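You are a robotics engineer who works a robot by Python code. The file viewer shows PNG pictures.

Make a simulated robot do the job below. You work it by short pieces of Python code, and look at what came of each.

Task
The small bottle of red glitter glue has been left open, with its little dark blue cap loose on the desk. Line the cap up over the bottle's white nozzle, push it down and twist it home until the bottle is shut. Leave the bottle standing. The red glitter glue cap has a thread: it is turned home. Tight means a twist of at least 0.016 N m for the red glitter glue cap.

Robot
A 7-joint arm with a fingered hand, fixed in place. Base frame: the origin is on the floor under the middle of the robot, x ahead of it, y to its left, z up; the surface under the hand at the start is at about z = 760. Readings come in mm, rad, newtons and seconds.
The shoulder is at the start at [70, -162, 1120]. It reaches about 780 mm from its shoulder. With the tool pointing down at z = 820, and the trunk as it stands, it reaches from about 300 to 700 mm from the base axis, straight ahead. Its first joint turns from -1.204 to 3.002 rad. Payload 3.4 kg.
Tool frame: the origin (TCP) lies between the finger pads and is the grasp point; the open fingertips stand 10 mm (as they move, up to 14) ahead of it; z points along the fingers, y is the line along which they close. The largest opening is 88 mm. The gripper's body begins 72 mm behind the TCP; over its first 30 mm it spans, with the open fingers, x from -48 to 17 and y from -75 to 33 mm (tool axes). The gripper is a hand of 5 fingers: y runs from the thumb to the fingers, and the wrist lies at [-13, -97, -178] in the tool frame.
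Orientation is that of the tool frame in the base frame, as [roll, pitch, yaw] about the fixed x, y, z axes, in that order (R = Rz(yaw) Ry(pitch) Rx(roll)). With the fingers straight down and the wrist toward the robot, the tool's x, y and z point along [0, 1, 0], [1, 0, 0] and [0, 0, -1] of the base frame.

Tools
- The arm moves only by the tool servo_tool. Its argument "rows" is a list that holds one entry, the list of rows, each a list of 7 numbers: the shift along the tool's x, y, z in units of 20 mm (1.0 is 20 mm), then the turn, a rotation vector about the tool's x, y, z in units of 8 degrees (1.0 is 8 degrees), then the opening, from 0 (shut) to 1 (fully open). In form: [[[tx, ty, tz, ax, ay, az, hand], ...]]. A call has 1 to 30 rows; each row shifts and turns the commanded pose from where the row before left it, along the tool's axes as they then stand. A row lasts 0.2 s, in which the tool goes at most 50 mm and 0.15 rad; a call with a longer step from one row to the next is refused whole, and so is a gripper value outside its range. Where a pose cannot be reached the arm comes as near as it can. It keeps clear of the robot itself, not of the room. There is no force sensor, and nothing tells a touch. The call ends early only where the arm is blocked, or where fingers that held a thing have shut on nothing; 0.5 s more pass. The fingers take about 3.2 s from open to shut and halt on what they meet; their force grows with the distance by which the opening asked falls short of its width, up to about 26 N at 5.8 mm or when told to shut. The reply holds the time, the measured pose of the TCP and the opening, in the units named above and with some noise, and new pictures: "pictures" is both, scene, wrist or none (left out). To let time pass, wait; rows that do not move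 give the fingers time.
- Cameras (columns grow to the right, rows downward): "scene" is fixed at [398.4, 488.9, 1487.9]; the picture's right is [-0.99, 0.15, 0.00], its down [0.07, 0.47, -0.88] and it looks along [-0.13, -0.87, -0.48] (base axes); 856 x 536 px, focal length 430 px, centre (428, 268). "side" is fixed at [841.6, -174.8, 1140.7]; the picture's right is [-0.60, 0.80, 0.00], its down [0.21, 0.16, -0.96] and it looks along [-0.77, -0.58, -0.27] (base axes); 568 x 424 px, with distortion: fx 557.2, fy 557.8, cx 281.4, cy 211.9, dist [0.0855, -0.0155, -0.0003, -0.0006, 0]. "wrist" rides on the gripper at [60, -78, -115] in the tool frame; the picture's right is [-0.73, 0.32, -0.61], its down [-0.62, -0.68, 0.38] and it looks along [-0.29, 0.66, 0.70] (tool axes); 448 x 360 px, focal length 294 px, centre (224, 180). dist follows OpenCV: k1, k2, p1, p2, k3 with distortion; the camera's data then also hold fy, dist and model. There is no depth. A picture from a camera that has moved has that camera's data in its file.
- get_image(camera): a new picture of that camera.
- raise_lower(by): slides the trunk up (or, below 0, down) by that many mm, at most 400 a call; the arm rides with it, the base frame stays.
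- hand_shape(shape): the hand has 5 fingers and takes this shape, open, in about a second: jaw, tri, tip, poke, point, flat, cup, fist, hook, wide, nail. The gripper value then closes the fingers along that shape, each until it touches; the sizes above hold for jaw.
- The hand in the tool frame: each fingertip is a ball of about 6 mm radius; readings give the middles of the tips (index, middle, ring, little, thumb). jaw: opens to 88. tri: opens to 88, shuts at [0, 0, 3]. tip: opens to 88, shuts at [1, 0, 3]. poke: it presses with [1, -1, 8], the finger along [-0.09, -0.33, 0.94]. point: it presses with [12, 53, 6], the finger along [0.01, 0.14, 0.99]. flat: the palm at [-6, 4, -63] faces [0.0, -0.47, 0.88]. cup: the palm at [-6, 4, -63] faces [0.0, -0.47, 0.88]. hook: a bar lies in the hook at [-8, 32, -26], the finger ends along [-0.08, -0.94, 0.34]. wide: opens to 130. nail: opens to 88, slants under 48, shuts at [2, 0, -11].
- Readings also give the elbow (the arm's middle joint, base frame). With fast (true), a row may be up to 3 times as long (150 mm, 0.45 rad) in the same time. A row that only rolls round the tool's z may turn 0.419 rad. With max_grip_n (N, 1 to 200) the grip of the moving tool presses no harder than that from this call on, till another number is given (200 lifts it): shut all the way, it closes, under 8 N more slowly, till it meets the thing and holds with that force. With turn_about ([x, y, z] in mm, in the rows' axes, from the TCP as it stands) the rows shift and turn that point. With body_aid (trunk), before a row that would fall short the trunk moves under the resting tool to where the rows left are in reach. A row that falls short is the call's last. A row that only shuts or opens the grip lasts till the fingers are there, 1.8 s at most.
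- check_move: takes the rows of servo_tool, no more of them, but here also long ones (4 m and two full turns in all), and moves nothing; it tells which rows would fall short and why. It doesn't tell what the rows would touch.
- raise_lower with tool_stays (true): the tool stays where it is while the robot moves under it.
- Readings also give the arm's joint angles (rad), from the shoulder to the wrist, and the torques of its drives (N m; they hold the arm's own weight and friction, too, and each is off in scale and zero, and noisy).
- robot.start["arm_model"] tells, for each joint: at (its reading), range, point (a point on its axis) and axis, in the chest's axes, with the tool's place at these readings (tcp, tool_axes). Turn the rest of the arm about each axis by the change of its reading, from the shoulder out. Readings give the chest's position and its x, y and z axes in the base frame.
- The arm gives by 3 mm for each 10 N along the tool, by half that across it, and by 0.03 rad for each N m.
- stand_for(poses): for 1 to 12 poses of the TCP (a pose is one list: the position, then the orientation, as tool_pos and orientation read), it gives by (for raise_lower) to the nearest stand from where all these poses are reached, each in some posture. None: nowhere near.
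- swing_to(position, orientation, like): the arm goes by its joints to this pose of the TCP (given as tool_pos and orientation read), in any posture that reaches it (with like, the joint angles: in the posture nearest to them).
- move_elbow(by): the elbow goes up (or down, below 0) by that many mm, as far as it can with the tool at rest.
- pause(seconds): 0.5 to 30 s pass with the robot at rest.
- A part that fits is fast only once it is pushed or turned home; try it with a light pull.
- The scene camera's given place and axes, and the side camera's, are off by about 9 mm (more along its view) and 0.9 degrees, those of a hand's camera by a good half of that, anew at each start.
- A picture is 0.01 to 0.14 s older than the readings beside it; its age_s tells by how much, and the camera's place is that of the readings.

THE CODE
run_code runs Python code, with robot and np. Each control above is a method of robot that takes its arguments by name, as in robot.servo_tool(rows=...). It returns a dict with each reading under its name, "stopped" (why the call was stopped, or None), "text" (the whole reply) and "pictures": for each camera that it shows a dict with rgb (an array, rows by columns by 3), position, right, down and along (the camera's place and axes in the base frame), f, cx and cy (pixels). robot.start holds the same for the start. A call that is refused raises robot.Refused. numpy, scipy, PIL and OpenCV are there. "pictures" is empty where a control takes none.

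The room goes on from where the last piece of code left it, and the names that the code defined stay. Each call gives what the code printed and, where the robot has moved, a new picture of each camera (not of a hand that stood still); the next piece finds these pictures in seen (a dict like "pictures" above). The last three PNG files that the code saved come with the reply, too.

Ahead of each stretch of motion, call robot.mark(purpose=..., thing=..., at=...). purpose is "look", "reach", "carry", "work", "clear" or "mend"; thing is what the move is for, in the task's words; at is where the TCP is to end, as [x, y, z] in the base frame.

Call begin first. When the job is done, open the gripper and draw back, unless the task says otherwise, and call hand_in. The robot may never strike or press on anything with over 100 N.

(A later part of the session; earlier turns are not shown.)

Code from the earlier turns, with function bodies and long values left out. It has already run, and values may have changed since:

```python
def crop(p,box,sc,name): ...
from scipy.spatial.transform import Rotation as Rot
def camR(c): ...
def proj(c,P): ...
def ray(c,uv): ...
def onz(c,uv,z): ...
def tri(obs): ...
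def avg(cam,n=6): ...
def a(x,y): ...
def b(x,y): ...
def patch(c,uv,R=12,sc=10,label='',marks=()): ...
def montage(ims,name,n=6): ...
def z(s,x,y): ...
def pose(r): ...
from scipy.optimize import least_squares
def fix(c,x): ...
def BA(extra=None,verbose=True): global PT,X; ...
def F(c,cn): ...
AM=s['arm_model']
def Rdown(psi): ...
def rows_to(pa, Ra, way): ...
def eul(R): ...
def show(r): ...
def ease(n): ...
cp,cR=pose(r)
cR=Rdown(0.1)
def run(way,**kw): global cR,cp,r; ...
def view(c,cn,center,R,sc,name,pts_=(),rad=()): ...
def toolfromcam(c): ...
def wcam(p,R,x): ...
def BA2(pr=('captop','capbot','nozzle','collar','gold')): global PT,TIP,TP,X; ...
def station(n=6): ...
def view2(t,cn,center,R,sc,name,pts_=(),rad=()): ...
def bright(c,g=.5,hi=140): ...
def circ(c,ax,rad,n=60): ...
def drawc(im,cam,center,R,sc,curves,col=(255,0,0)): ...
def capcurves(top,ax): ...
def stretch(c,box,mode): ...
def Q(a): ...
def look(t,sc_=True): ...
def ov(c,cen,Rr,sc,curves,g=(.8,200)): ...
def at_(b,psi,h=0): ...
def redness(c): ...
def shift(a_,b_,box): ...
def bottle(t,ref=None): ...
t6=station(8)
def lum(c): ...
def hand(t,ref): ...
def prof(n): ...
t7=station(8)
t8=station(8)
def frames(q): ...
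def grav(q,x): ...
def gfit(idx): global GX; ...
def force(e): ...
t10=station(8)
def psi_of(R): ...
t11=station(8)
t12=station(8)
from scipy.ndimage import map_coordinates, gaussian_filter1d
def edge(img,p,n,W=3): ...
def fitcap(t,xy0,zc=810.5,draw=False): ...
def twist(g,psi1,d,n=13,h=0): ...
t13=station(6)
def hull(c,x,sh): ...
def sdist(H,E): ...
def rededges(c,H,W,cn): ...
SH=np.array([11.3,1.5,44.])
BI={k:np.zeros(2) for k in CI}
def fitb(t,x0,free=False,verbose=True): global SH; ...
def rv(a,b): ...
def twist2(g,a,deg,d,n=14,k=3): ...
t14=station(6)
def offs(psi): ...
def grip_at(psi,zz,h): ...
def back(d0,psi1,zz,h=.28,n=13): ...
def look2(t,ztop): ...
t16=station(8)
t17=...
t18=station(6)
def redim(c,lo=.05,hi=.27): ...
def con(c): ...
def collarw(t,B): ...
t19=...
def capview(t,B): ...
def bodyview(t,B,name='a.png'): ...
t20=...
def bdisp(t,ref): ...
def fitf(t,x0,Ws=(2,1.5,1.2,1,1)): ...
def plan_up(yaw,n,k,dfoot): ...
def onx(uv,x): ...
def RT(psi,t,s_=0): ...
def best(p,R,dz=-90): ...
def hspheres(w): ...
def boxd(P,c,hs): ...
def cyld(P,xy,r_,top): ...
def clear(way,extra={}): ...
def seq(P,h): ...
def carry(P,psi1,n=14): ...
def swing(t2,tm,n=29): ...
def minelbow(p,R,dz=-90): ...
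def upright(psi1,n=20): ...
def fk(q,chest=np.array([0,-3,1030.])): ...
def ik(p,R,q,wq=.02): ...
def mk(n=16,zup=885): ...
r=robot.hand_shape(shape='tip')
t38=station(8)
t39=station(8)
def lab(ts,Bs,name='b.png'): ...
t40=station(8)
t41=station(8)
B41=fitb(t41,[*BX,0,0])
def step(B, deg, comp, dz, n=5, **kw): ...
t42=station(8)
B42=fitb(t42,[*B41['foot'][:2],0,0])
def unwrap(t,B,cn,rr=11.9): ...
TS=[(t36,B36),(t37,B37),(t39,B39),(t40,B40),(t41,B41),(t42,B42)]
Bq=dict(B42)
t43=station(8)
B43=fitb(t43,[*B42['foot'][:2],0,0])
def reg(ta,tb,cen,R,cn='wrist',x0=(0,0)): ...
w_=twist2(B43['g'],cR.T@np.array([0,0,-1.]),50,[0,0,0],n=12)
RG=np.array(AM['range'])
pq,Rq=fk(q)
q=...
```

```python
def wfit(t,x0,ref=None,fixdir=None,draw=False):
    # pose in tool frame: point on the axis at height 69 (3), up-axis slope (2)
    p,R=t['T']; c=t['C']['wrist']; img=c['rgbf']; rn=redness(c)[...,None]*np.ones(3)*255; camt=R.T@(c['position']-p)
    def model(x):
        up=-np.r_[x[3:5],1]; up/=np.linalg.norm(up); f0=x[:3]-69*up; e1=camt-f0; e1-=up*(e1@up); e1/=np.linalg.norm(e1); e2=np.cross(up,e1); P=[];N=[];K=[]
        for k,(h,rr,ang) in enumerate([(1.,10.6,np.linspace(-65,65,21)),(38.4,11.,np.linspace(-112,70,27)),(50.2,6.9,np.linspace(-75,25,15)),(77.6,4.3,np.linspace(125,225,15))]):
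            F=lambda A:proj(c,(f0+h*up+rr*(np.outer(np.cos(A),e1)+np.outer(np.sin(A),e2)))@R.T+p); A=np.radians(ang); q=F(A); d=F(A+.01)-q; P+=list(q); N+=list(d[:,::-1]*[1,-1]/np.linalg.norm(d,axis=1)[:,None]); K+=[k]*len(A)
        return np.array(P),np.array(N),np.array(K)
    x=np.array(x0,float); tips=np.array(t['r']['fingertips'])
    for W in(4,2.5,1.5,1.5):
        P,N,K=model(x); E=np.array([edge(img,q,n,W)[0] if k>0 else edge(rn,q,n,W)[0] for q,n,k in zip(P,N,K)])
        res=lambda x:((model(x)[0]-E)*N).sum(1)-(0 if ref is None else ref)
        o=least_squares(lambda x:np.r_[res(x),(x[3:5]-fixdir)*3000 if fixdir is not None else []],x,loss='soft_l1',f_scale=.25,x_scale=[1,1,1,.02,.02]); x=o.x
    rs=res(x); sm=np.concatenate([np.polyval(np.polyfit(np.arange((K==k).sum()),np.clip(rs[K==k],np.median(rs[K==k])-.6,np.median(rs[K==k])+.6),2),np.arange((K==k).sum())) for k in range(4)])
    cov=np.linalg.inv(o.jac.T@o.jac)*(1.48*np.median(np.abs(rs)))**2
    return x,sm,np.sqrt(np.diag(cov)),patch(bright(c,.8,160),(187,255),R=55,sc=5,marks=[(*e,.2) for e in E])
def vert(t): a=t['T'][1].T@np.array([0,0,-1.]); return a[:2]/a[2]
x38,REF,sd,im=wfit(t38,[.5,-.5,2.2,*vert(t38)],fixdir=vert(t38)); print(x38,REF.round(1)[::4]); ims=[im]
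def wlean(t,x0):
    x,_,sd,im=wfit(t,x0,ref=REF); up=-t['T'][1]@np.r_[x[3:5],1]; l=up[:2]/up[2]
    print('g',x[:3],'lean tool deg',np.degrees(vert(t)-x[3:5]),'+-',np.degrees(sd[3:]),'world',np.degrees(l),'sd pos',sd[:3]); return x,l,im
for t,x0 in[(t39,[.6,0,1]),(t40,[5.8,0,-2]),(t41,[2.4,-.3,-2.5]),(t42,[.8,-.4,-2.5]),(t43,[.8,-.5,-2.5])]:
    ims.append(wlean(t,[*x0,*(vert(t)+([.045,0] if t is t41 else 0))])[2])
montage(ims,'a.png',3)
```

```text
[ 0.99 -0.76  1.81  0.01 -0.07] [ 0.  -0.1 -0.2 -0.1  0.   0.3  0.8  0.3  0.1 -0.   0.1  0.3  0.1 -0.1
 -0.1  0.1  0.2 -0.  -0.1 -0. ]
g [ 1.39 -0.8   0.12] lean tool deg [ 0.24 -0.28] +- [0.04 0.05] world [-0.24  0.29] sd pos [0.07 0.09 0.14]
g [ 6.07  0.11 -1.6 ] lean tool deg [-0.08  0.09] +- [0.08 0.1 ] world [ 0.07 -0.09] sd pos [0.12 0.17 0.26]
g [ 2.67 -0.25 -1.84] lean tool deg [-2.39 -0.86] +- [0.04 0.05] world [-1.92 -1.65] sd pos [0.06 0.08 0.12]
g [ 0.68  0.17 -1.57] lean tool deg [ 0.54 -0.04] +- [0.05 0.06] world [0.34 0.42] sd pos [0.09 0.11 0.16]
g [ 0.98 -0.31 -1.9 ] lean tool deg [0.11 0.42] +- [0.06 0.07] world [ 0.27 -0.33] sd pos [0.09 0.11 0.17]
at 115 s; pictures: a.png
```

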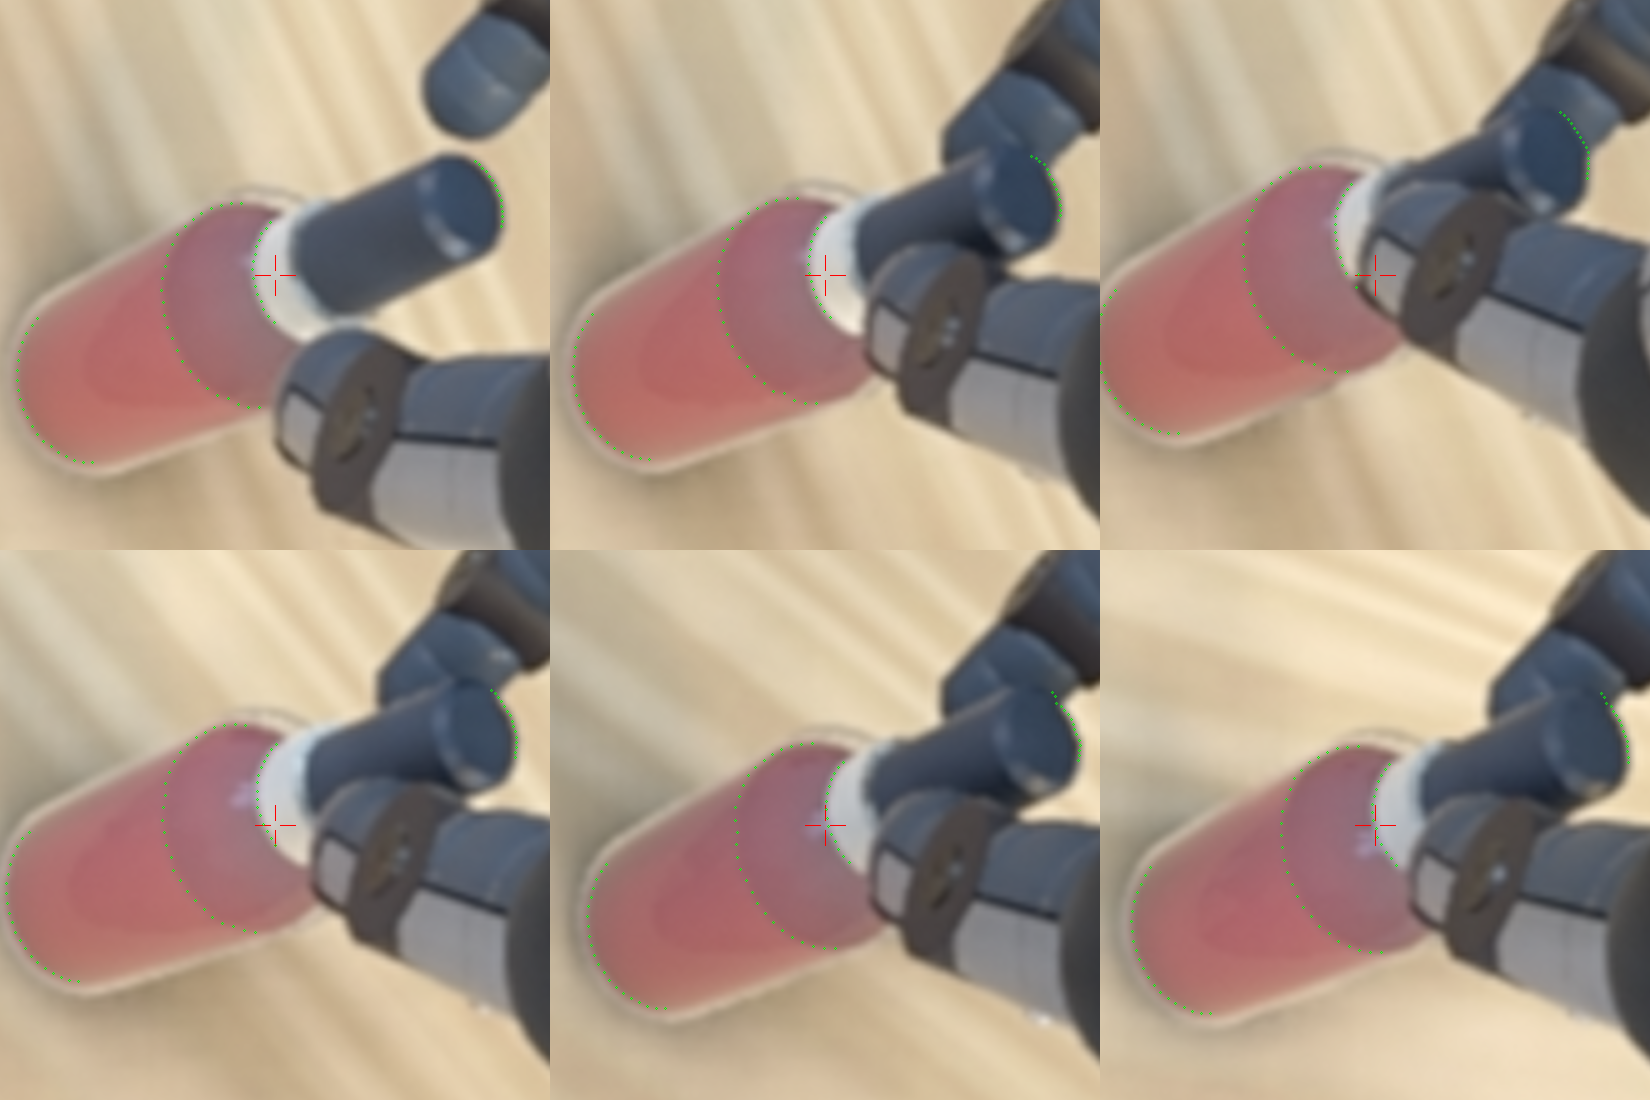

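```python
g=np.array([.9,-.4,-1.9]); G0=cp+cR@g; d=np.array([-.35,.3,-.7]); way=[]
for a,u in zip([2,7,14,22,28,30],[.6,1,1,1,1,1]):
    R=Rot.from_rotvec([0,0,-np.radians(a)]).as_matrix()@cR; way.append((G0+d*u-R@g,R,0))
txt=robot.check_move(rows=rows_to(cp,cR,way))['text']; print(txt)
if txt.startswith('every'):
    run(way)
    t44=station(8); B44=fitb(t44,[*B43['foot'][:2],0,0]); print(force(r)); wlean(t44,[*B44['g'],*B44['a'][:2]]); look2(t44,0); lab([t42,t43,t44],[B42,B43,B44],'c.png')
```

```text
every row is in reach
fingertips at the last pose, as now bent (base frame): [[412.0, -624.0, 822.0], [405.0, -609.0, 874.0], [391.0, -605.0, 878.0], [382.0, -602.0, 882.0], [413.0, -605.0, 821.0]]
t 116.4 stop None p [ 410.8 -614.8  826.7] psi -95.8 z axis(deg) [-0.54 -4.12] w 8.0
  tips [[0.9, 9.1, 2.6], [-6.8, -2.5, -49.9], [-21.0, -4.2, -54.8], [-31.1, -5.2, -59.3], [2.3, -9.9, 2.2]]
  q [-0.843, 2.452, -0.433, 1.339, 1.913, -0.637, 1.852] tau [7.84, 5.44, 0.5, -2.16, 0.04, -0.1, -0.08] chest [1.4, -2.0, 1029.5]
  cmd [ 411.9  -616.6   823.56]
read [ 410.8 -614.8  826.7] cam [ 412.08 -614.6   825.25] [-0.54 -4.17]
foot [ 413.29 -614.23  760.44] lean deg [-0.54 -0.52] | grip pt in tool [ 1.58 -0.56 -4.72] axis in tool [ 0.6  -4.75] | hand [ 410.96 -615.6   824.78] hand-cmd [-0.94  1.01  1.22] cost 31
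(np.float64(5.8), array([-0.31, -0.18,  0.05, -0.39,  0.04, -0.04,  0.02]))
g [ 1.53 -0.24 -2.44] lean tool deg [-0.07  0.31] +- [0.06 0.08] world [-0.1 -0.3] sd pos [0.09 0.12 0.18]
at 116 s; pictures: scene, wrist, side, a.png, b.png, c.png
```

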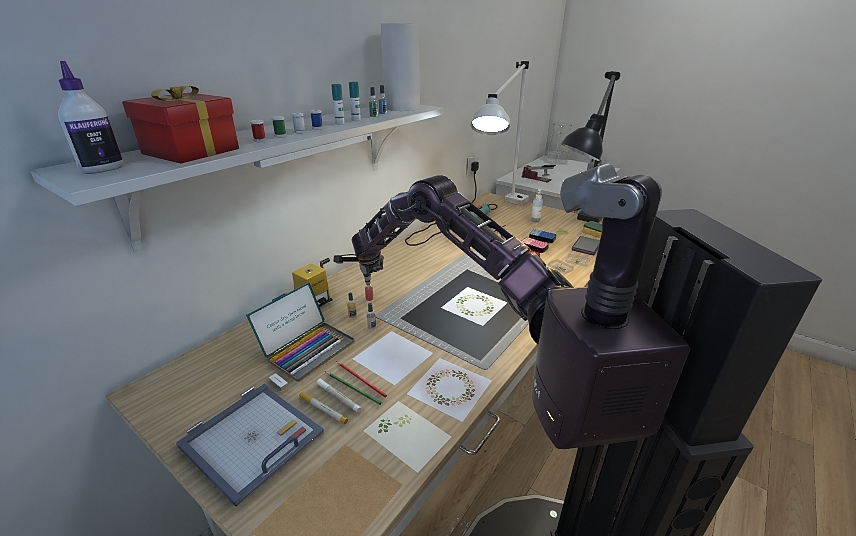

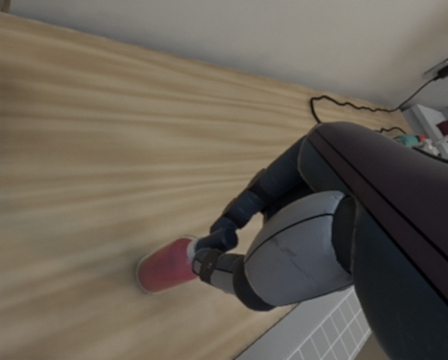

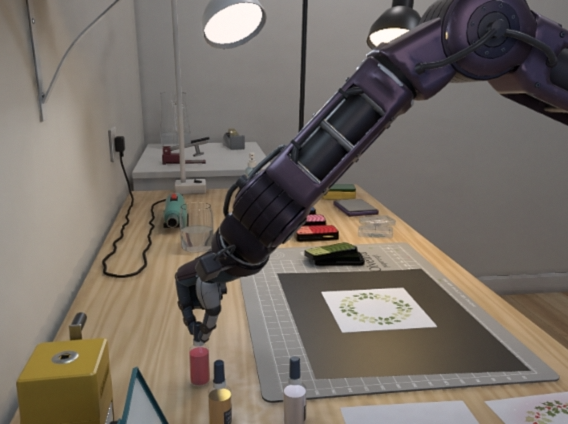

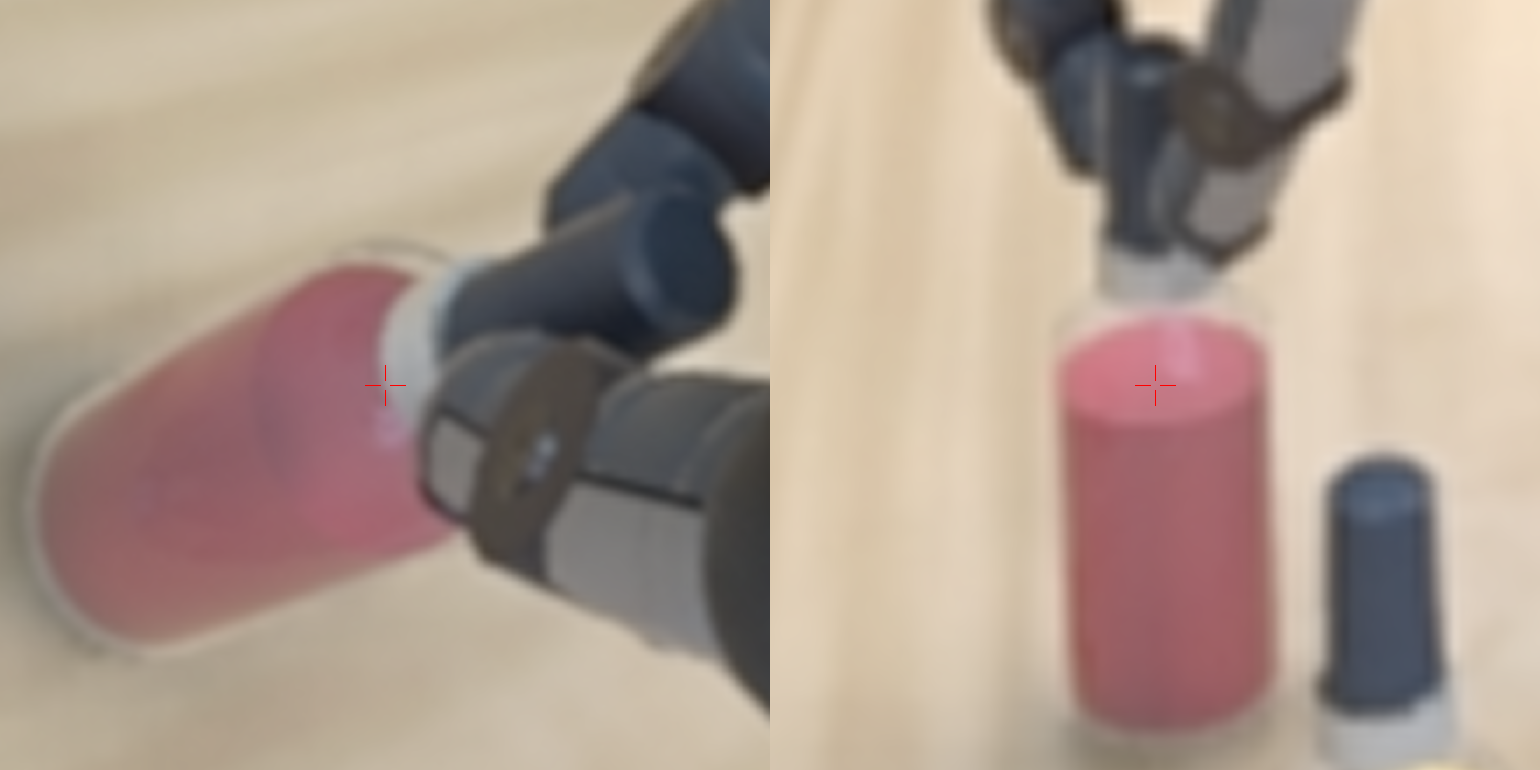

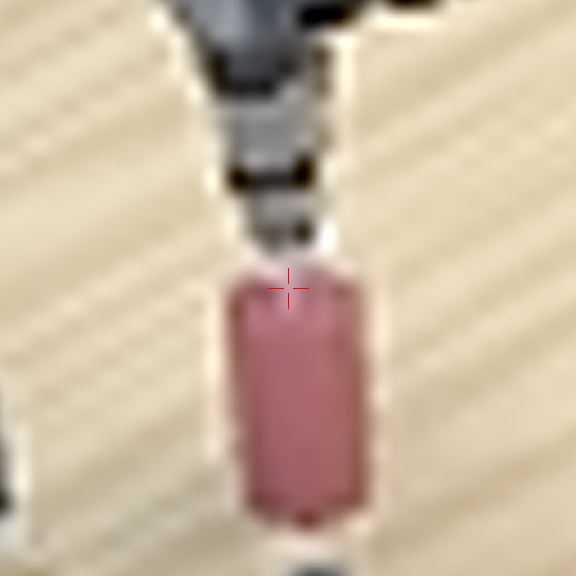

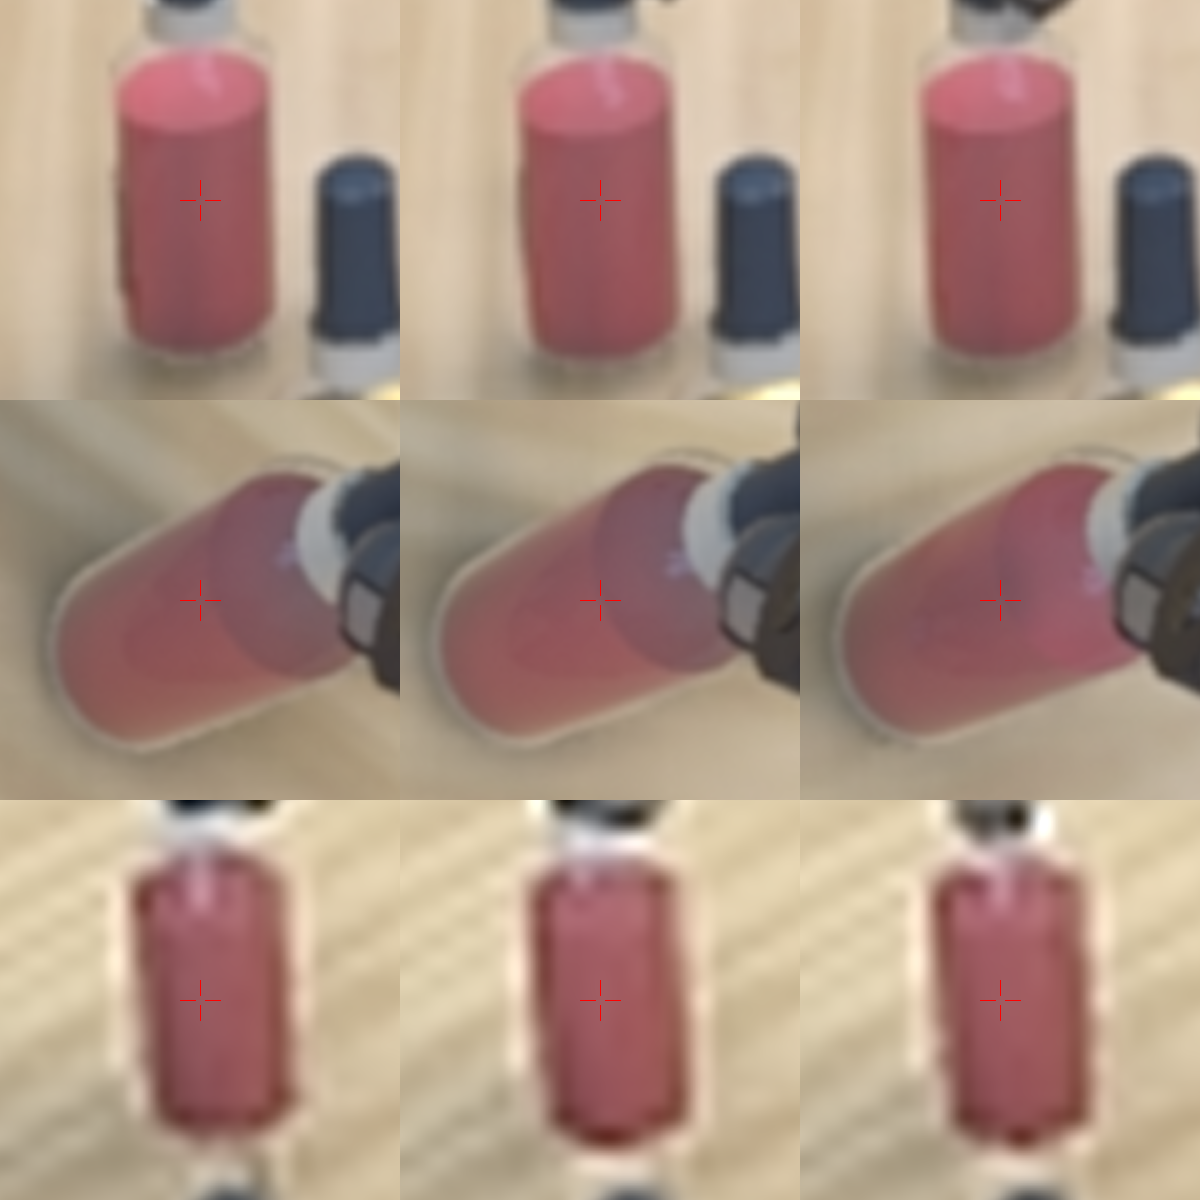

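```python
ST={k:v for k,v in globals().items() if isinstance(v,dict) and 'C' in v and 'T' in v and 'r' in v and k!='t'}
for k,v in sorted(ST.items(),key=lambda kv:kv[1]['r']['time']):
    Bk=globals().get('B'+k[1:]); print(k,v['r']['time'],'psi %.0f'%psi_of(v['T'][1]),v['T'][0],'w',v['r']['gripper_width'],'F',force(v['r'])[0], (Bk['foot'],np.degrees(Bk['lean']),Bk['g']) if isinstance(Bk,dict) and 'foot' in Bk else '')
```

```text
t3 8.4 psi -42 [ 377.41 -654.25  774.65] w 1.8 F 0.4 
t4 11.1 psi -10 [ 438.17 -629.88  850.96] w 2.4 F -0.1 
t5 12.7 psi -10 [ 437.69 -630.05  834.54] w 2.4 F -0.3 
t6 13.7 psi -10 [ 437.84 -629.81  833.56] w 2.6 F 1.1 
t7 16.7 psi -110 [ 441.73 -634.23  831.7 ] w 1.3 F 2.4 
t8 20.9 psi -8 [ 434.37 -634.85  832.76] w 26.0 F -0.4 
t9 23.4 psi -8 [ 433.69 -635.13  833.95] w 5.3 F -0.1 
t10 24.4 psi -8 [ 433.51 -633.31  832.14] w 2.8 F 3.1 
t11 27.4 psi -110 [ 436.59 -632.05  832.43] w 2.9 F 4.6 
t12 31.5 psi -10 [ 433.06 -634.54  833.17] w 26.5 F -0.4 
t13 33.6 psi -10 [ 433.16 -633.94  832.05] w 3.3 F 2.8 (array([ 427.36, -635.24,  761.17]), array([4.65, 0.41]), array([ 0.81, -0.57,  0.59]))
t14 36.9 psi -110 [ 427.23 -632.42  830.28] w 1.3 F 5.2 (array([ 428.02, -634.74,  760.94]), array([-3.31, -1.28]), array([-0.68,  3.33, -2.14]))
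t15 41.3 psi -10 [ 426.03 -633.56  833.3 ] w 26.5 F 0.5 (array([ 426.59, -649.12,  760.42]), array([-0.56,  0.29]), array([-13.24,   2.17,   3.57]))
t16 42.5 psi -10 [ 424.15 -650.2   831.41] w 26.5 F 0.3 (array([ 426.68, -649.05,  760.45]), array([-0.82,  0.1 ]), array([2.49, 0.72, 1.49]))
t17 45.7 psi -10 [ 423.24 -650.61  831.53] w 3.2 F 6.0 (array([ 424.97, -650.19,  760.35]), array([-0.19,  0.09]), array([ 2.12,  0.46, -0.36]))
t18 48.5 psi -70 [ 424.19 -647.12  831.  ] w 2.5 F 5.0 (array([ 425.39, -649.95,  760.58]), array([-0.69, -1.3 ]), array([ 0.51,  2.52, -1.14]))
t19 50.9 psi -104 [ 426.81 -645.78  828.  ] w 1.6 F 5.8 (array([ 425.94, -649.89,  761.8 ]), array([-5.44, -6.27]), array([-3.32, 11.85, -2.51]))
t20 52.6 psi -104 [ 433.11 -638.28  827.52] w 0.9 F 3.0 (array([ 426.95, -649.31,  760.56]), array([-1.38, -0.41]), array([-3.45, 12.27, -1.68]))
t21 54.2 psi -104 [ 432.26 -637.15  829.7 ] w 0.0 F -0.4 (array([ 449.97, -659.71,  766.94]), array([-19.18,   9.27]), array([-0.88, 10.96, -1.63]))
t22 56.9 psi -71 [ 428.56 -628.82  831.94] w 0.0 F -0.2 (array([ 432.37, -640.65,  764.26]), array([-1.53,  1.07]), array([-1.  , 10.21, -2.25]))
t23 58.2 psi -71 [ 428.68 -627.96  827.38] w 0.0 F 2.3 (array([ 431.95, -640.24,  760.65]), array([-0.81,  0.92]), array([-1.05, 10.18, -2.52]))
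t24 60.2 psi -71 [ 422.71 -611.89  826.26] w 36.6 F -0.2 
ta 60.2 psi -71 [ 422.71 -611.89  826.26] w 36.6 F -0.2 
t25 63.9 psi -71 [ 422.76 -611.94  826.31] w 32.6 F -0.1 
t26 69.3 psi 26 [ 457.71 -687.59  811.  ] w 45.3 F 0.3 
t27 72.5 psi 26 [ 458.57 -687.91  775.04] w 18.0 F 2.0 
t28 76.2 psi 69 [ 261.63 -604.34  787.09] w 17.1 F -0.4 
t29 78.8 psi 69 [ 261.05 -604.8   778.15] w 40.3 F 0.1 
t30 85.7 psi -110 [ 268.53 -609.83  814.33] w 43.2 F 0.3 
t31 89.1 psi -110 [ 266.47 -609.98  777.76] w 17.5 F 3.2 
t32 94.2 psi -45 [ 406.46 -618.54  805.86] w 16.2 F -0.4 (array([ 407.41, -614.74,  776.  ]), array([-2.27, -0.85]), array([ 33.67,  -2.97, -22.36]))
t33 94.2 psi -45 [ 406.46 -618.54  805.86] w 16.2 F -0.4 (array([ 407.44, -614.64,  775.98]), array([-2.36, -1.09]), array([ 33.6 ,  -2.97, -22.55]))
t34 95.7 psi -45 [ 412.53 -622.57  791.78] w 16.2 F -0.5 (array([ 413.29, -618.96,  762.3 ]), array([-0.33, -0.9 ]), array([ 34.28,  -1.95, -22.82]))
t35 96.3 psi -45 [ 411.53 -622.02  789.62] w 16.2 F 1.1 (array([ 413.21, -618.67,  760.71]), array([-0.62, -0.25]), array([ 34.99,  -1.76, -22.54]))
t36 97.7 psi -45 [ 411.85 -621.72  790.09] w 59.3 F 0.0 (array([ 412.78, -618.9 ,  760.29]), array([-0.66, -0.59]), array([ 33.68,  -3.03, -23.02]))
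t37 102.3 psi -10 [ 412.46 -619.44  871.92] w 71.0 F 0.2 (array([ 412.54, -619.18,  760.35]), array([-0.22, -0.13]), array([-0.01, -4.09, 42.07]))
t38 105.7 psi -10 [ 412.47 -619.49  831.72] w 26.3 F 0.5 (array([ 412.46, -619.34,  760.48]), array([0.51, 0.93]), array([1.49, 0.07, 3.19]))
t39 108.5 psi -10 [ 413.29 -619.14  830.56] w 12.0 F -0.2 (array([ 412.29, -619.57,  760.56]), array([ 0.67, -0.52]), array([ 0.65,  0.18, -0.5 ]))
t40 110.1 psi -10 [ 411.98 -619.45  828.97] w 9.3 F 2.9 (array([ 414.29, -613.93,  760.37]), array([-0.17, -0.32]), array([ 5.77, -0.05, -2.13]))
t41 111.8 psi -30 [ 409.96 -618.4   828.02] w 10.7 F 5.2 (array([ 413.42, -615.25,  760.81]), array([-1.99, -1.89]), array([ 2.39, -0.33, -2.66]))
t42 113.3 psi -44 [ 412.22 -615.71  828.06] w 8.8 F 5.6 (array([ 412.63, -616.36,  760.44]), array([0.1 , 0.69]), array([ 0.81, -0.37, -2.52]))
t43 114.8 psi -66 [ 413.41 -614.94  827.45] w 8.0 F 6.4 (array([ 413.81, -614.05,  760.41]), array([-0.12, -0.57]), array([ 0.78, -0.5 , -3.26]))
t44 116.4 psi -96 [ 411.44 -614.7   825.97] w 8.0 F 5.8 (array([ 413.29, -614.23,  760.44]), array([-0.54, -0.52]), array([ 1.58, -0.56, -4.72]))
at 116 s; pictures: none, as the robot has not moved
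```

```python
seq=[('t6',t6,[437.4,-634.3]),('t7',t7,[436,-634.3]),('t8',t8,[435,-634]),('t10',t10,[435,-634]),('t11',t11,[434,-634]),('t12',t12,[434,-634]),('t13',t13,[427.4,-635]),('t14',t14,[428,-634.7]),('t16',t16,[426.7,-649]),('t17',t17,[425,-650]),('t18',t18,[425.4,-650]),('t19',t19,[426,-650]),('t20',t20,[427,-649]),('t38',t38,[412.5,-619.3])]
ims=[];ims2=[]
for nm,t_,xy in seq:
    c=t_['C']['wrist']; ims.append(patch(bright(c,.8,np.percentile(c['rgbf'][220:300,120:240],99)*1.1),(185,255),R=60,sc=3,label=nm+' psi %.0f'%psi_of(t_['T'][1])))
    c=t_['C']['side']; ims2.append(patch(bright(c,.8,200),np.round(proj(c,np.r_[xy,800])[0]),R=40,sc=5,label=nm).crop((100,0,300,400)))
montage(ims,'a.png',5); montage(ims2,'b.png',7)
for nm,t_,xy in[seq[2],seq[5],seq[8],seq[13]]:
    print(nm,end=' '); fitcap(t_,xy)
```

```text
t8 fit [ 435.81 -632.46  818.69  839.88    6.9     5.86    4.3 ] rms 0.1 tool [ 2.57  1.13 -7.11]
t12 fit [ 434.65 -633.44  818.33  839.58    6.9     5.95    4.3 ] rms 0.1 tool [ 1.38  1.37 -6.41]
t16 fit [ 426.07 -648.49  815.39  838.66    6.9     5.86    4.3 ] rms 0.1 tool [ 2.04  2.07 -7.12]
t38 fit [ 412.16 -618.76  815.94  838.12    6.9     5.91    4.3 ] rms 0.1 tool [ 0.63  0.04 -6.41]
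at 116 s; pictures: a.png, b.png
```

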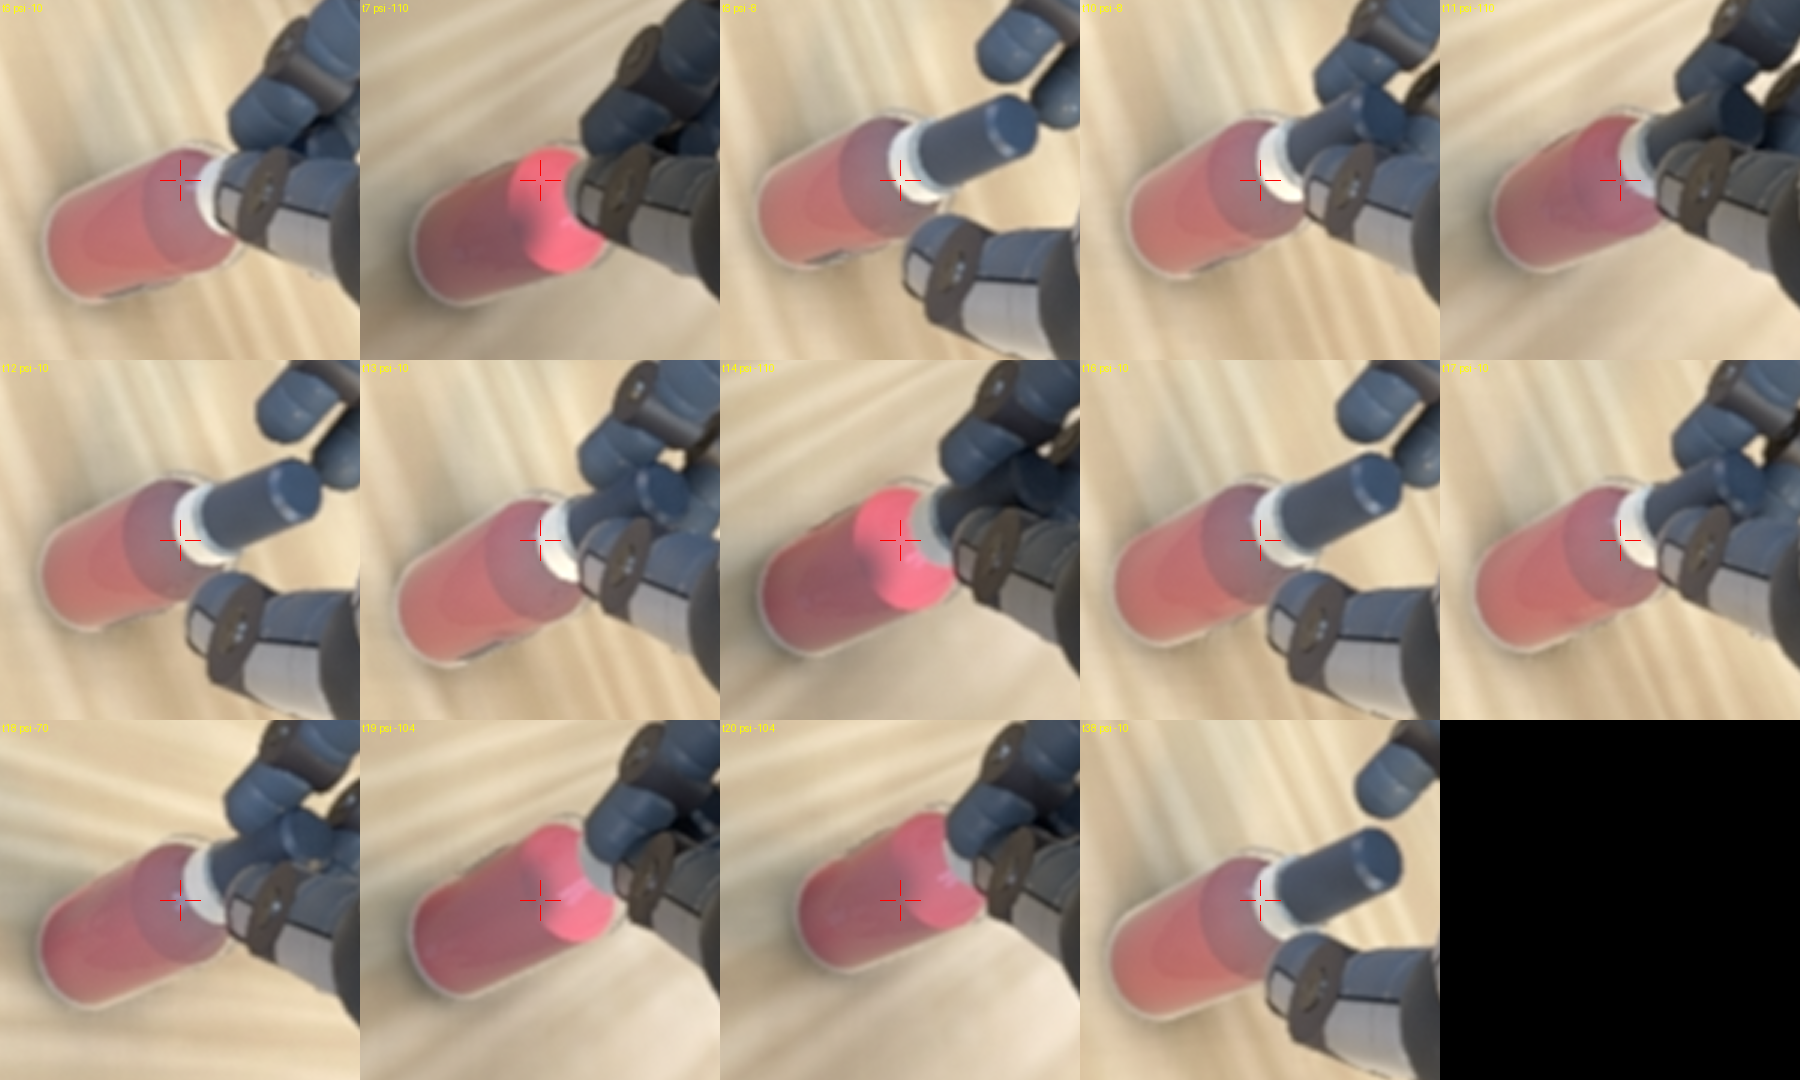

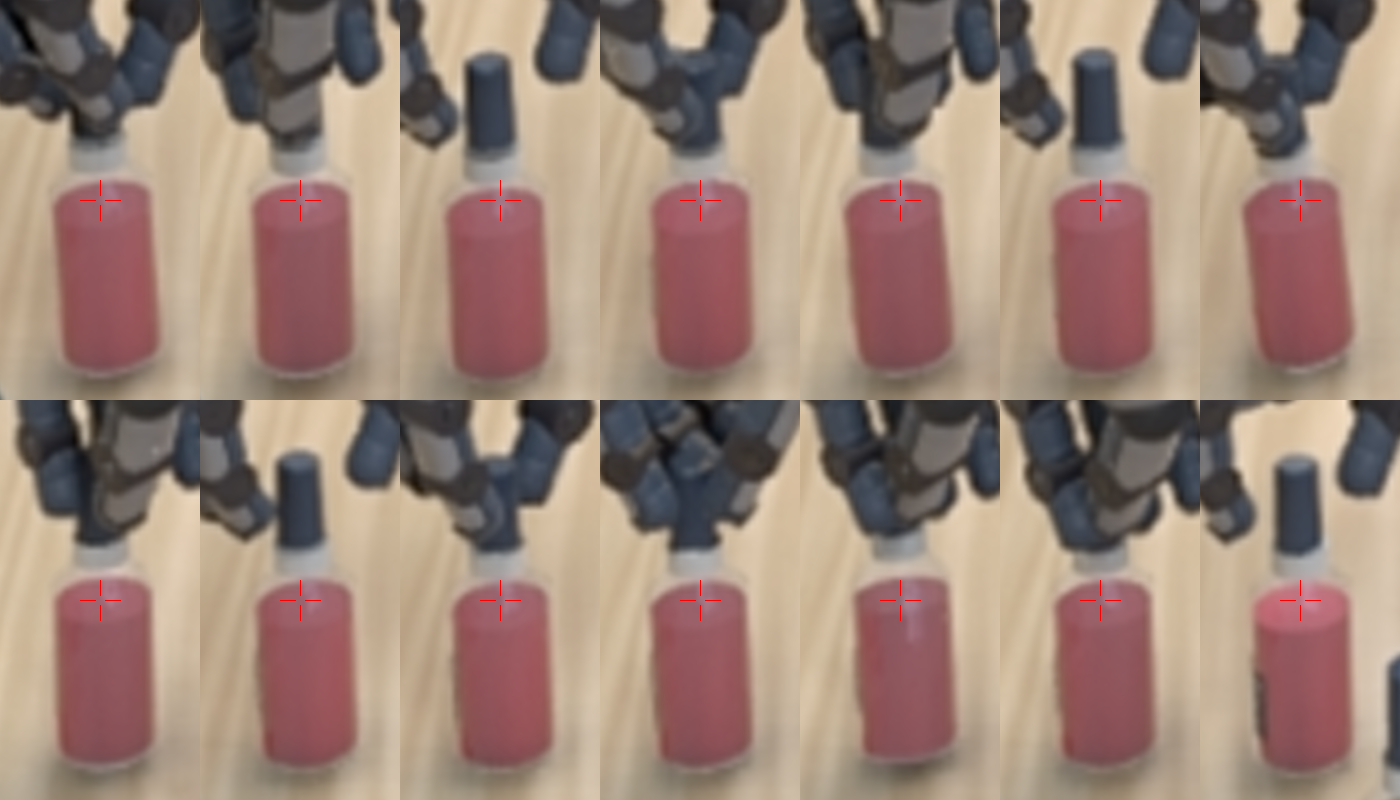

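```python
t44b=station(16)
r=robot.pause(seconds=1.5); show(r); print(force(r))
t45=station(16); wlean(t44b,[*B44['g'],*B44['a'][:2]]); wlean(t45,[*B44['g'],*B44['a'][:2]])
def regs(ta,tb): print('thumb',reg(ta,tb,(207,269),10),'index',reg(ta,tb,(228,213),12),'captop',reg(ta,tb,(231,241),8),'collar',reg(ta,tb,(189,247),7),'foot',reg(ta,tb,(148,280),13),'wood',reg(ta,tb,(100,130),40), 'mat',reg(ta,tb,(300,335),20))
regs(t44,t44b); regs(t44b,t45); regs(t43,t44)
print('side',reg(t44b,t45,(199,375),12,'side'),reg(t44b,t45,(199,352),8,'side'),reg(t44b,t45,(205,300),14,'side'))
g_=robot.get_image(camera='side'); print(g_['text'])
```

```text
read [ 410.8 -614.8  826.7] cam [ 412.08 -614.6   825.25] [-0.54 -4.17]
t 117.9 stop None p [ 410.8 -614.8  826.6] psi -95.8 z axis(deg) [-0.54 -4.12] w 8.7
  tips [[0.9, 9.1, 2.6], [-6.8, -2.5, -49.9], [-21.0, -4.2, -54.8], [-31.1, -5.2, -59.3], [0.9, -10.1, 2.1]]
  q [-0.843, 2.452, -0.431, 1.339, 1.913, -0.637, 1.852] tau [8.22, 5.92, 0.27, -1.86, -0.02, -0.08, -0.07] chest [1.3, -2.0, 1029.5]
(np.float64(5.3), array([-0.11,  0.15, -0.17,  0.05,  0.01, -0.01,  0.02]))
read [ 410.8 -614.8  826.6] cam [ 412.17 -614.56  825.23] [-0.54 -4.16]
g [ 1.64 -0.4  -2.67] lean tool deg [0.   0.24] +- [0.06 0.07] world [-0.02 -0.24] sd pos [0.09 0.11 0.17]
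g [ 1.29 -0.24 -2.55] lean tool deg [-0.22  0.29] +- [0.05 0.06] world [-0.25 -0.27] sd pos [0.08 0.1  0.16]
thumb [-0. -0.] index [0. 0.] captop [0.01 0.  ] collar [-0.   -0.01] foot [0.01 0.01] wood [-0.27 -0.03] mat [0. 0.]
thumb [0.89 0.46] index [ 0.02 -0.02] captop [ 0.46 -0.03] collar [ 0.6 -0. ] foot [ 0.17 -0.05] wood [ 0.34 -0.03] mat [ 0.08 -0.04]
thumb [-1.76 -1.02] index [-0.05  0.26] captop [-0.57 -1.28] collar [-0.56 -0.92] foot [-0.54 -1.63] wood [-61.    20.81] mat [ 0.49 -1.55]
side [-0.05  0.01] [-0.13 -0.04] [-0.01  0.08]
taken
at 118 s; pictures: scene, wrist, side
```

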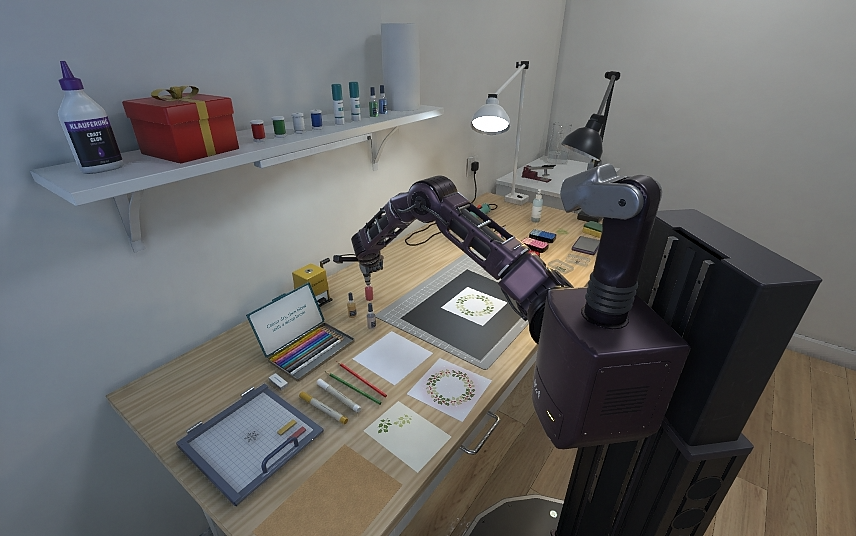

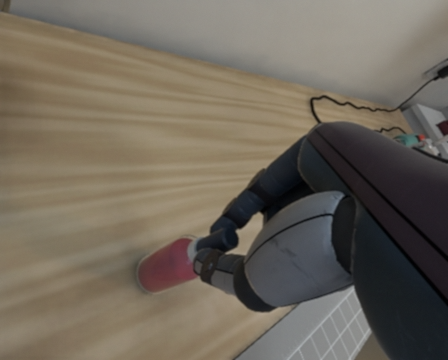

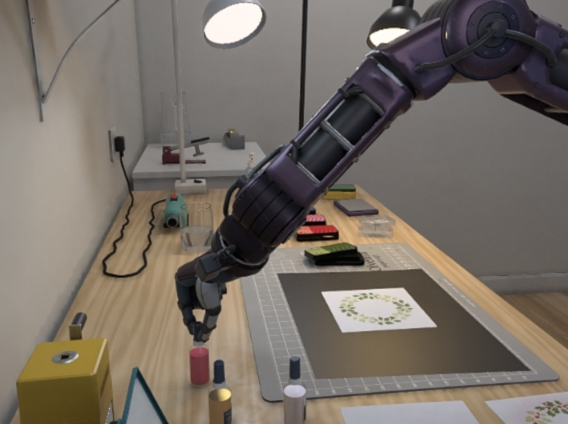

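```python
robot.mark(purpose='clear',thing='dark blue cap',at=[float(cp[0]),float(cp[1]),float(cp[2]+2.2)])
c0=cp.copy()
run([(c0+[0,0,1.2],cR,0),(c0+[0,0,2.2],cR,0),(c0+[0,0,2.2],cR,.33)])
t46=station(16); B46=fitb(t46,[*B44['foot'][:2],0,0]); print(force(r)); wlean(t46,[*B46['g'],*B46['a'][:2]]); regs(t44b,t46)
for ta_ in(t42,t43,t44b,t45): print('side',reg(t46,ta_,(199,375),12,'side'),reg(t46,ta_,(199,352),8,'side'),reg(t46,ta_,(199,343),5,'side'))
look2(t46,0); fitcap(t46,B46['foot'][:2]); lab([t44,t45,t46],[B44,B44,B46],'c.png')
```

```text
t 119.8 stop None p [ 412.2 -613.8  824.9] psi -96.0 z axis(deg) [-0.47 -3.96] w 31.6
  tips [[-0.3, 20.6, 3.9], [-8.1, -4.2, -40.0], [-21.0, -5.9, -46.5], [-29.5, -7.1, -51.8], [0.0, -22.0, 1.8]]
  q [-0.813, 2.409, -0.38, 1.344, 1.826, -0.693, 1.881] tau [9.96, 8.14, 0.48, -3.3, -0.33, -0.16, -0.03] chest [0.9, -2.2, 1029.6]
  cmd [ 411.9  -616.6   825.76]
read [ 412.2 -613.8  824.9] cam [ 412.82 -613.88  825.92] [-0.49 -3.97]
foot [ 413.38 -613.88  760.58] lean deg [-0.73 -1.39] | grip pt in tool [ 1.09  1.38 -3.87] axis in tool [ 0.65 -5.45] | hand [ 411.53 -614.35  825.63] hand-cmd [-0.37  2.25 -0.13] cost 57
(np.float64(-0.2), array([-0.02,  0.31, -0.13,  0.14,  0.04,  0.04,  0.02]))
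g [ 1.46 -0.12 -3.4 ] lean tool deg [-0.22  0.05] +- [0.04 0.05] world [-0.23 -0.03] sd pos [0.06 0.08 0.11]
thumb [ 8.77 -2.33] index [-1.48 -3.89] captop [ 1.68 -0.51] collar [ 2.47 -1.47] foot [ 1.08 -1.13] wood [ 0.69 -1.29] mat [-3.81  5.  ]
side [-1.14 -0.69] [-0.71 -0.37] [-0.7  -0.01]
side [-0.37  0.39] [-0.38  0.35] [0.56 0.6 ]
side [0.02 0.04] [-0.06  0.12] [-1.29  0.64]
side [-0.03  0.05] [-0.15  0.09] [-1.    0.64]
fit [ 414.17 -613.22  817.14  837.83    6.9     5.81    4.3 ] rms 0.1 tool [  1.57   0.08 -12.45]
at 120 s; pictures: scene, wrist, side, a.png, b.png, c.png
```

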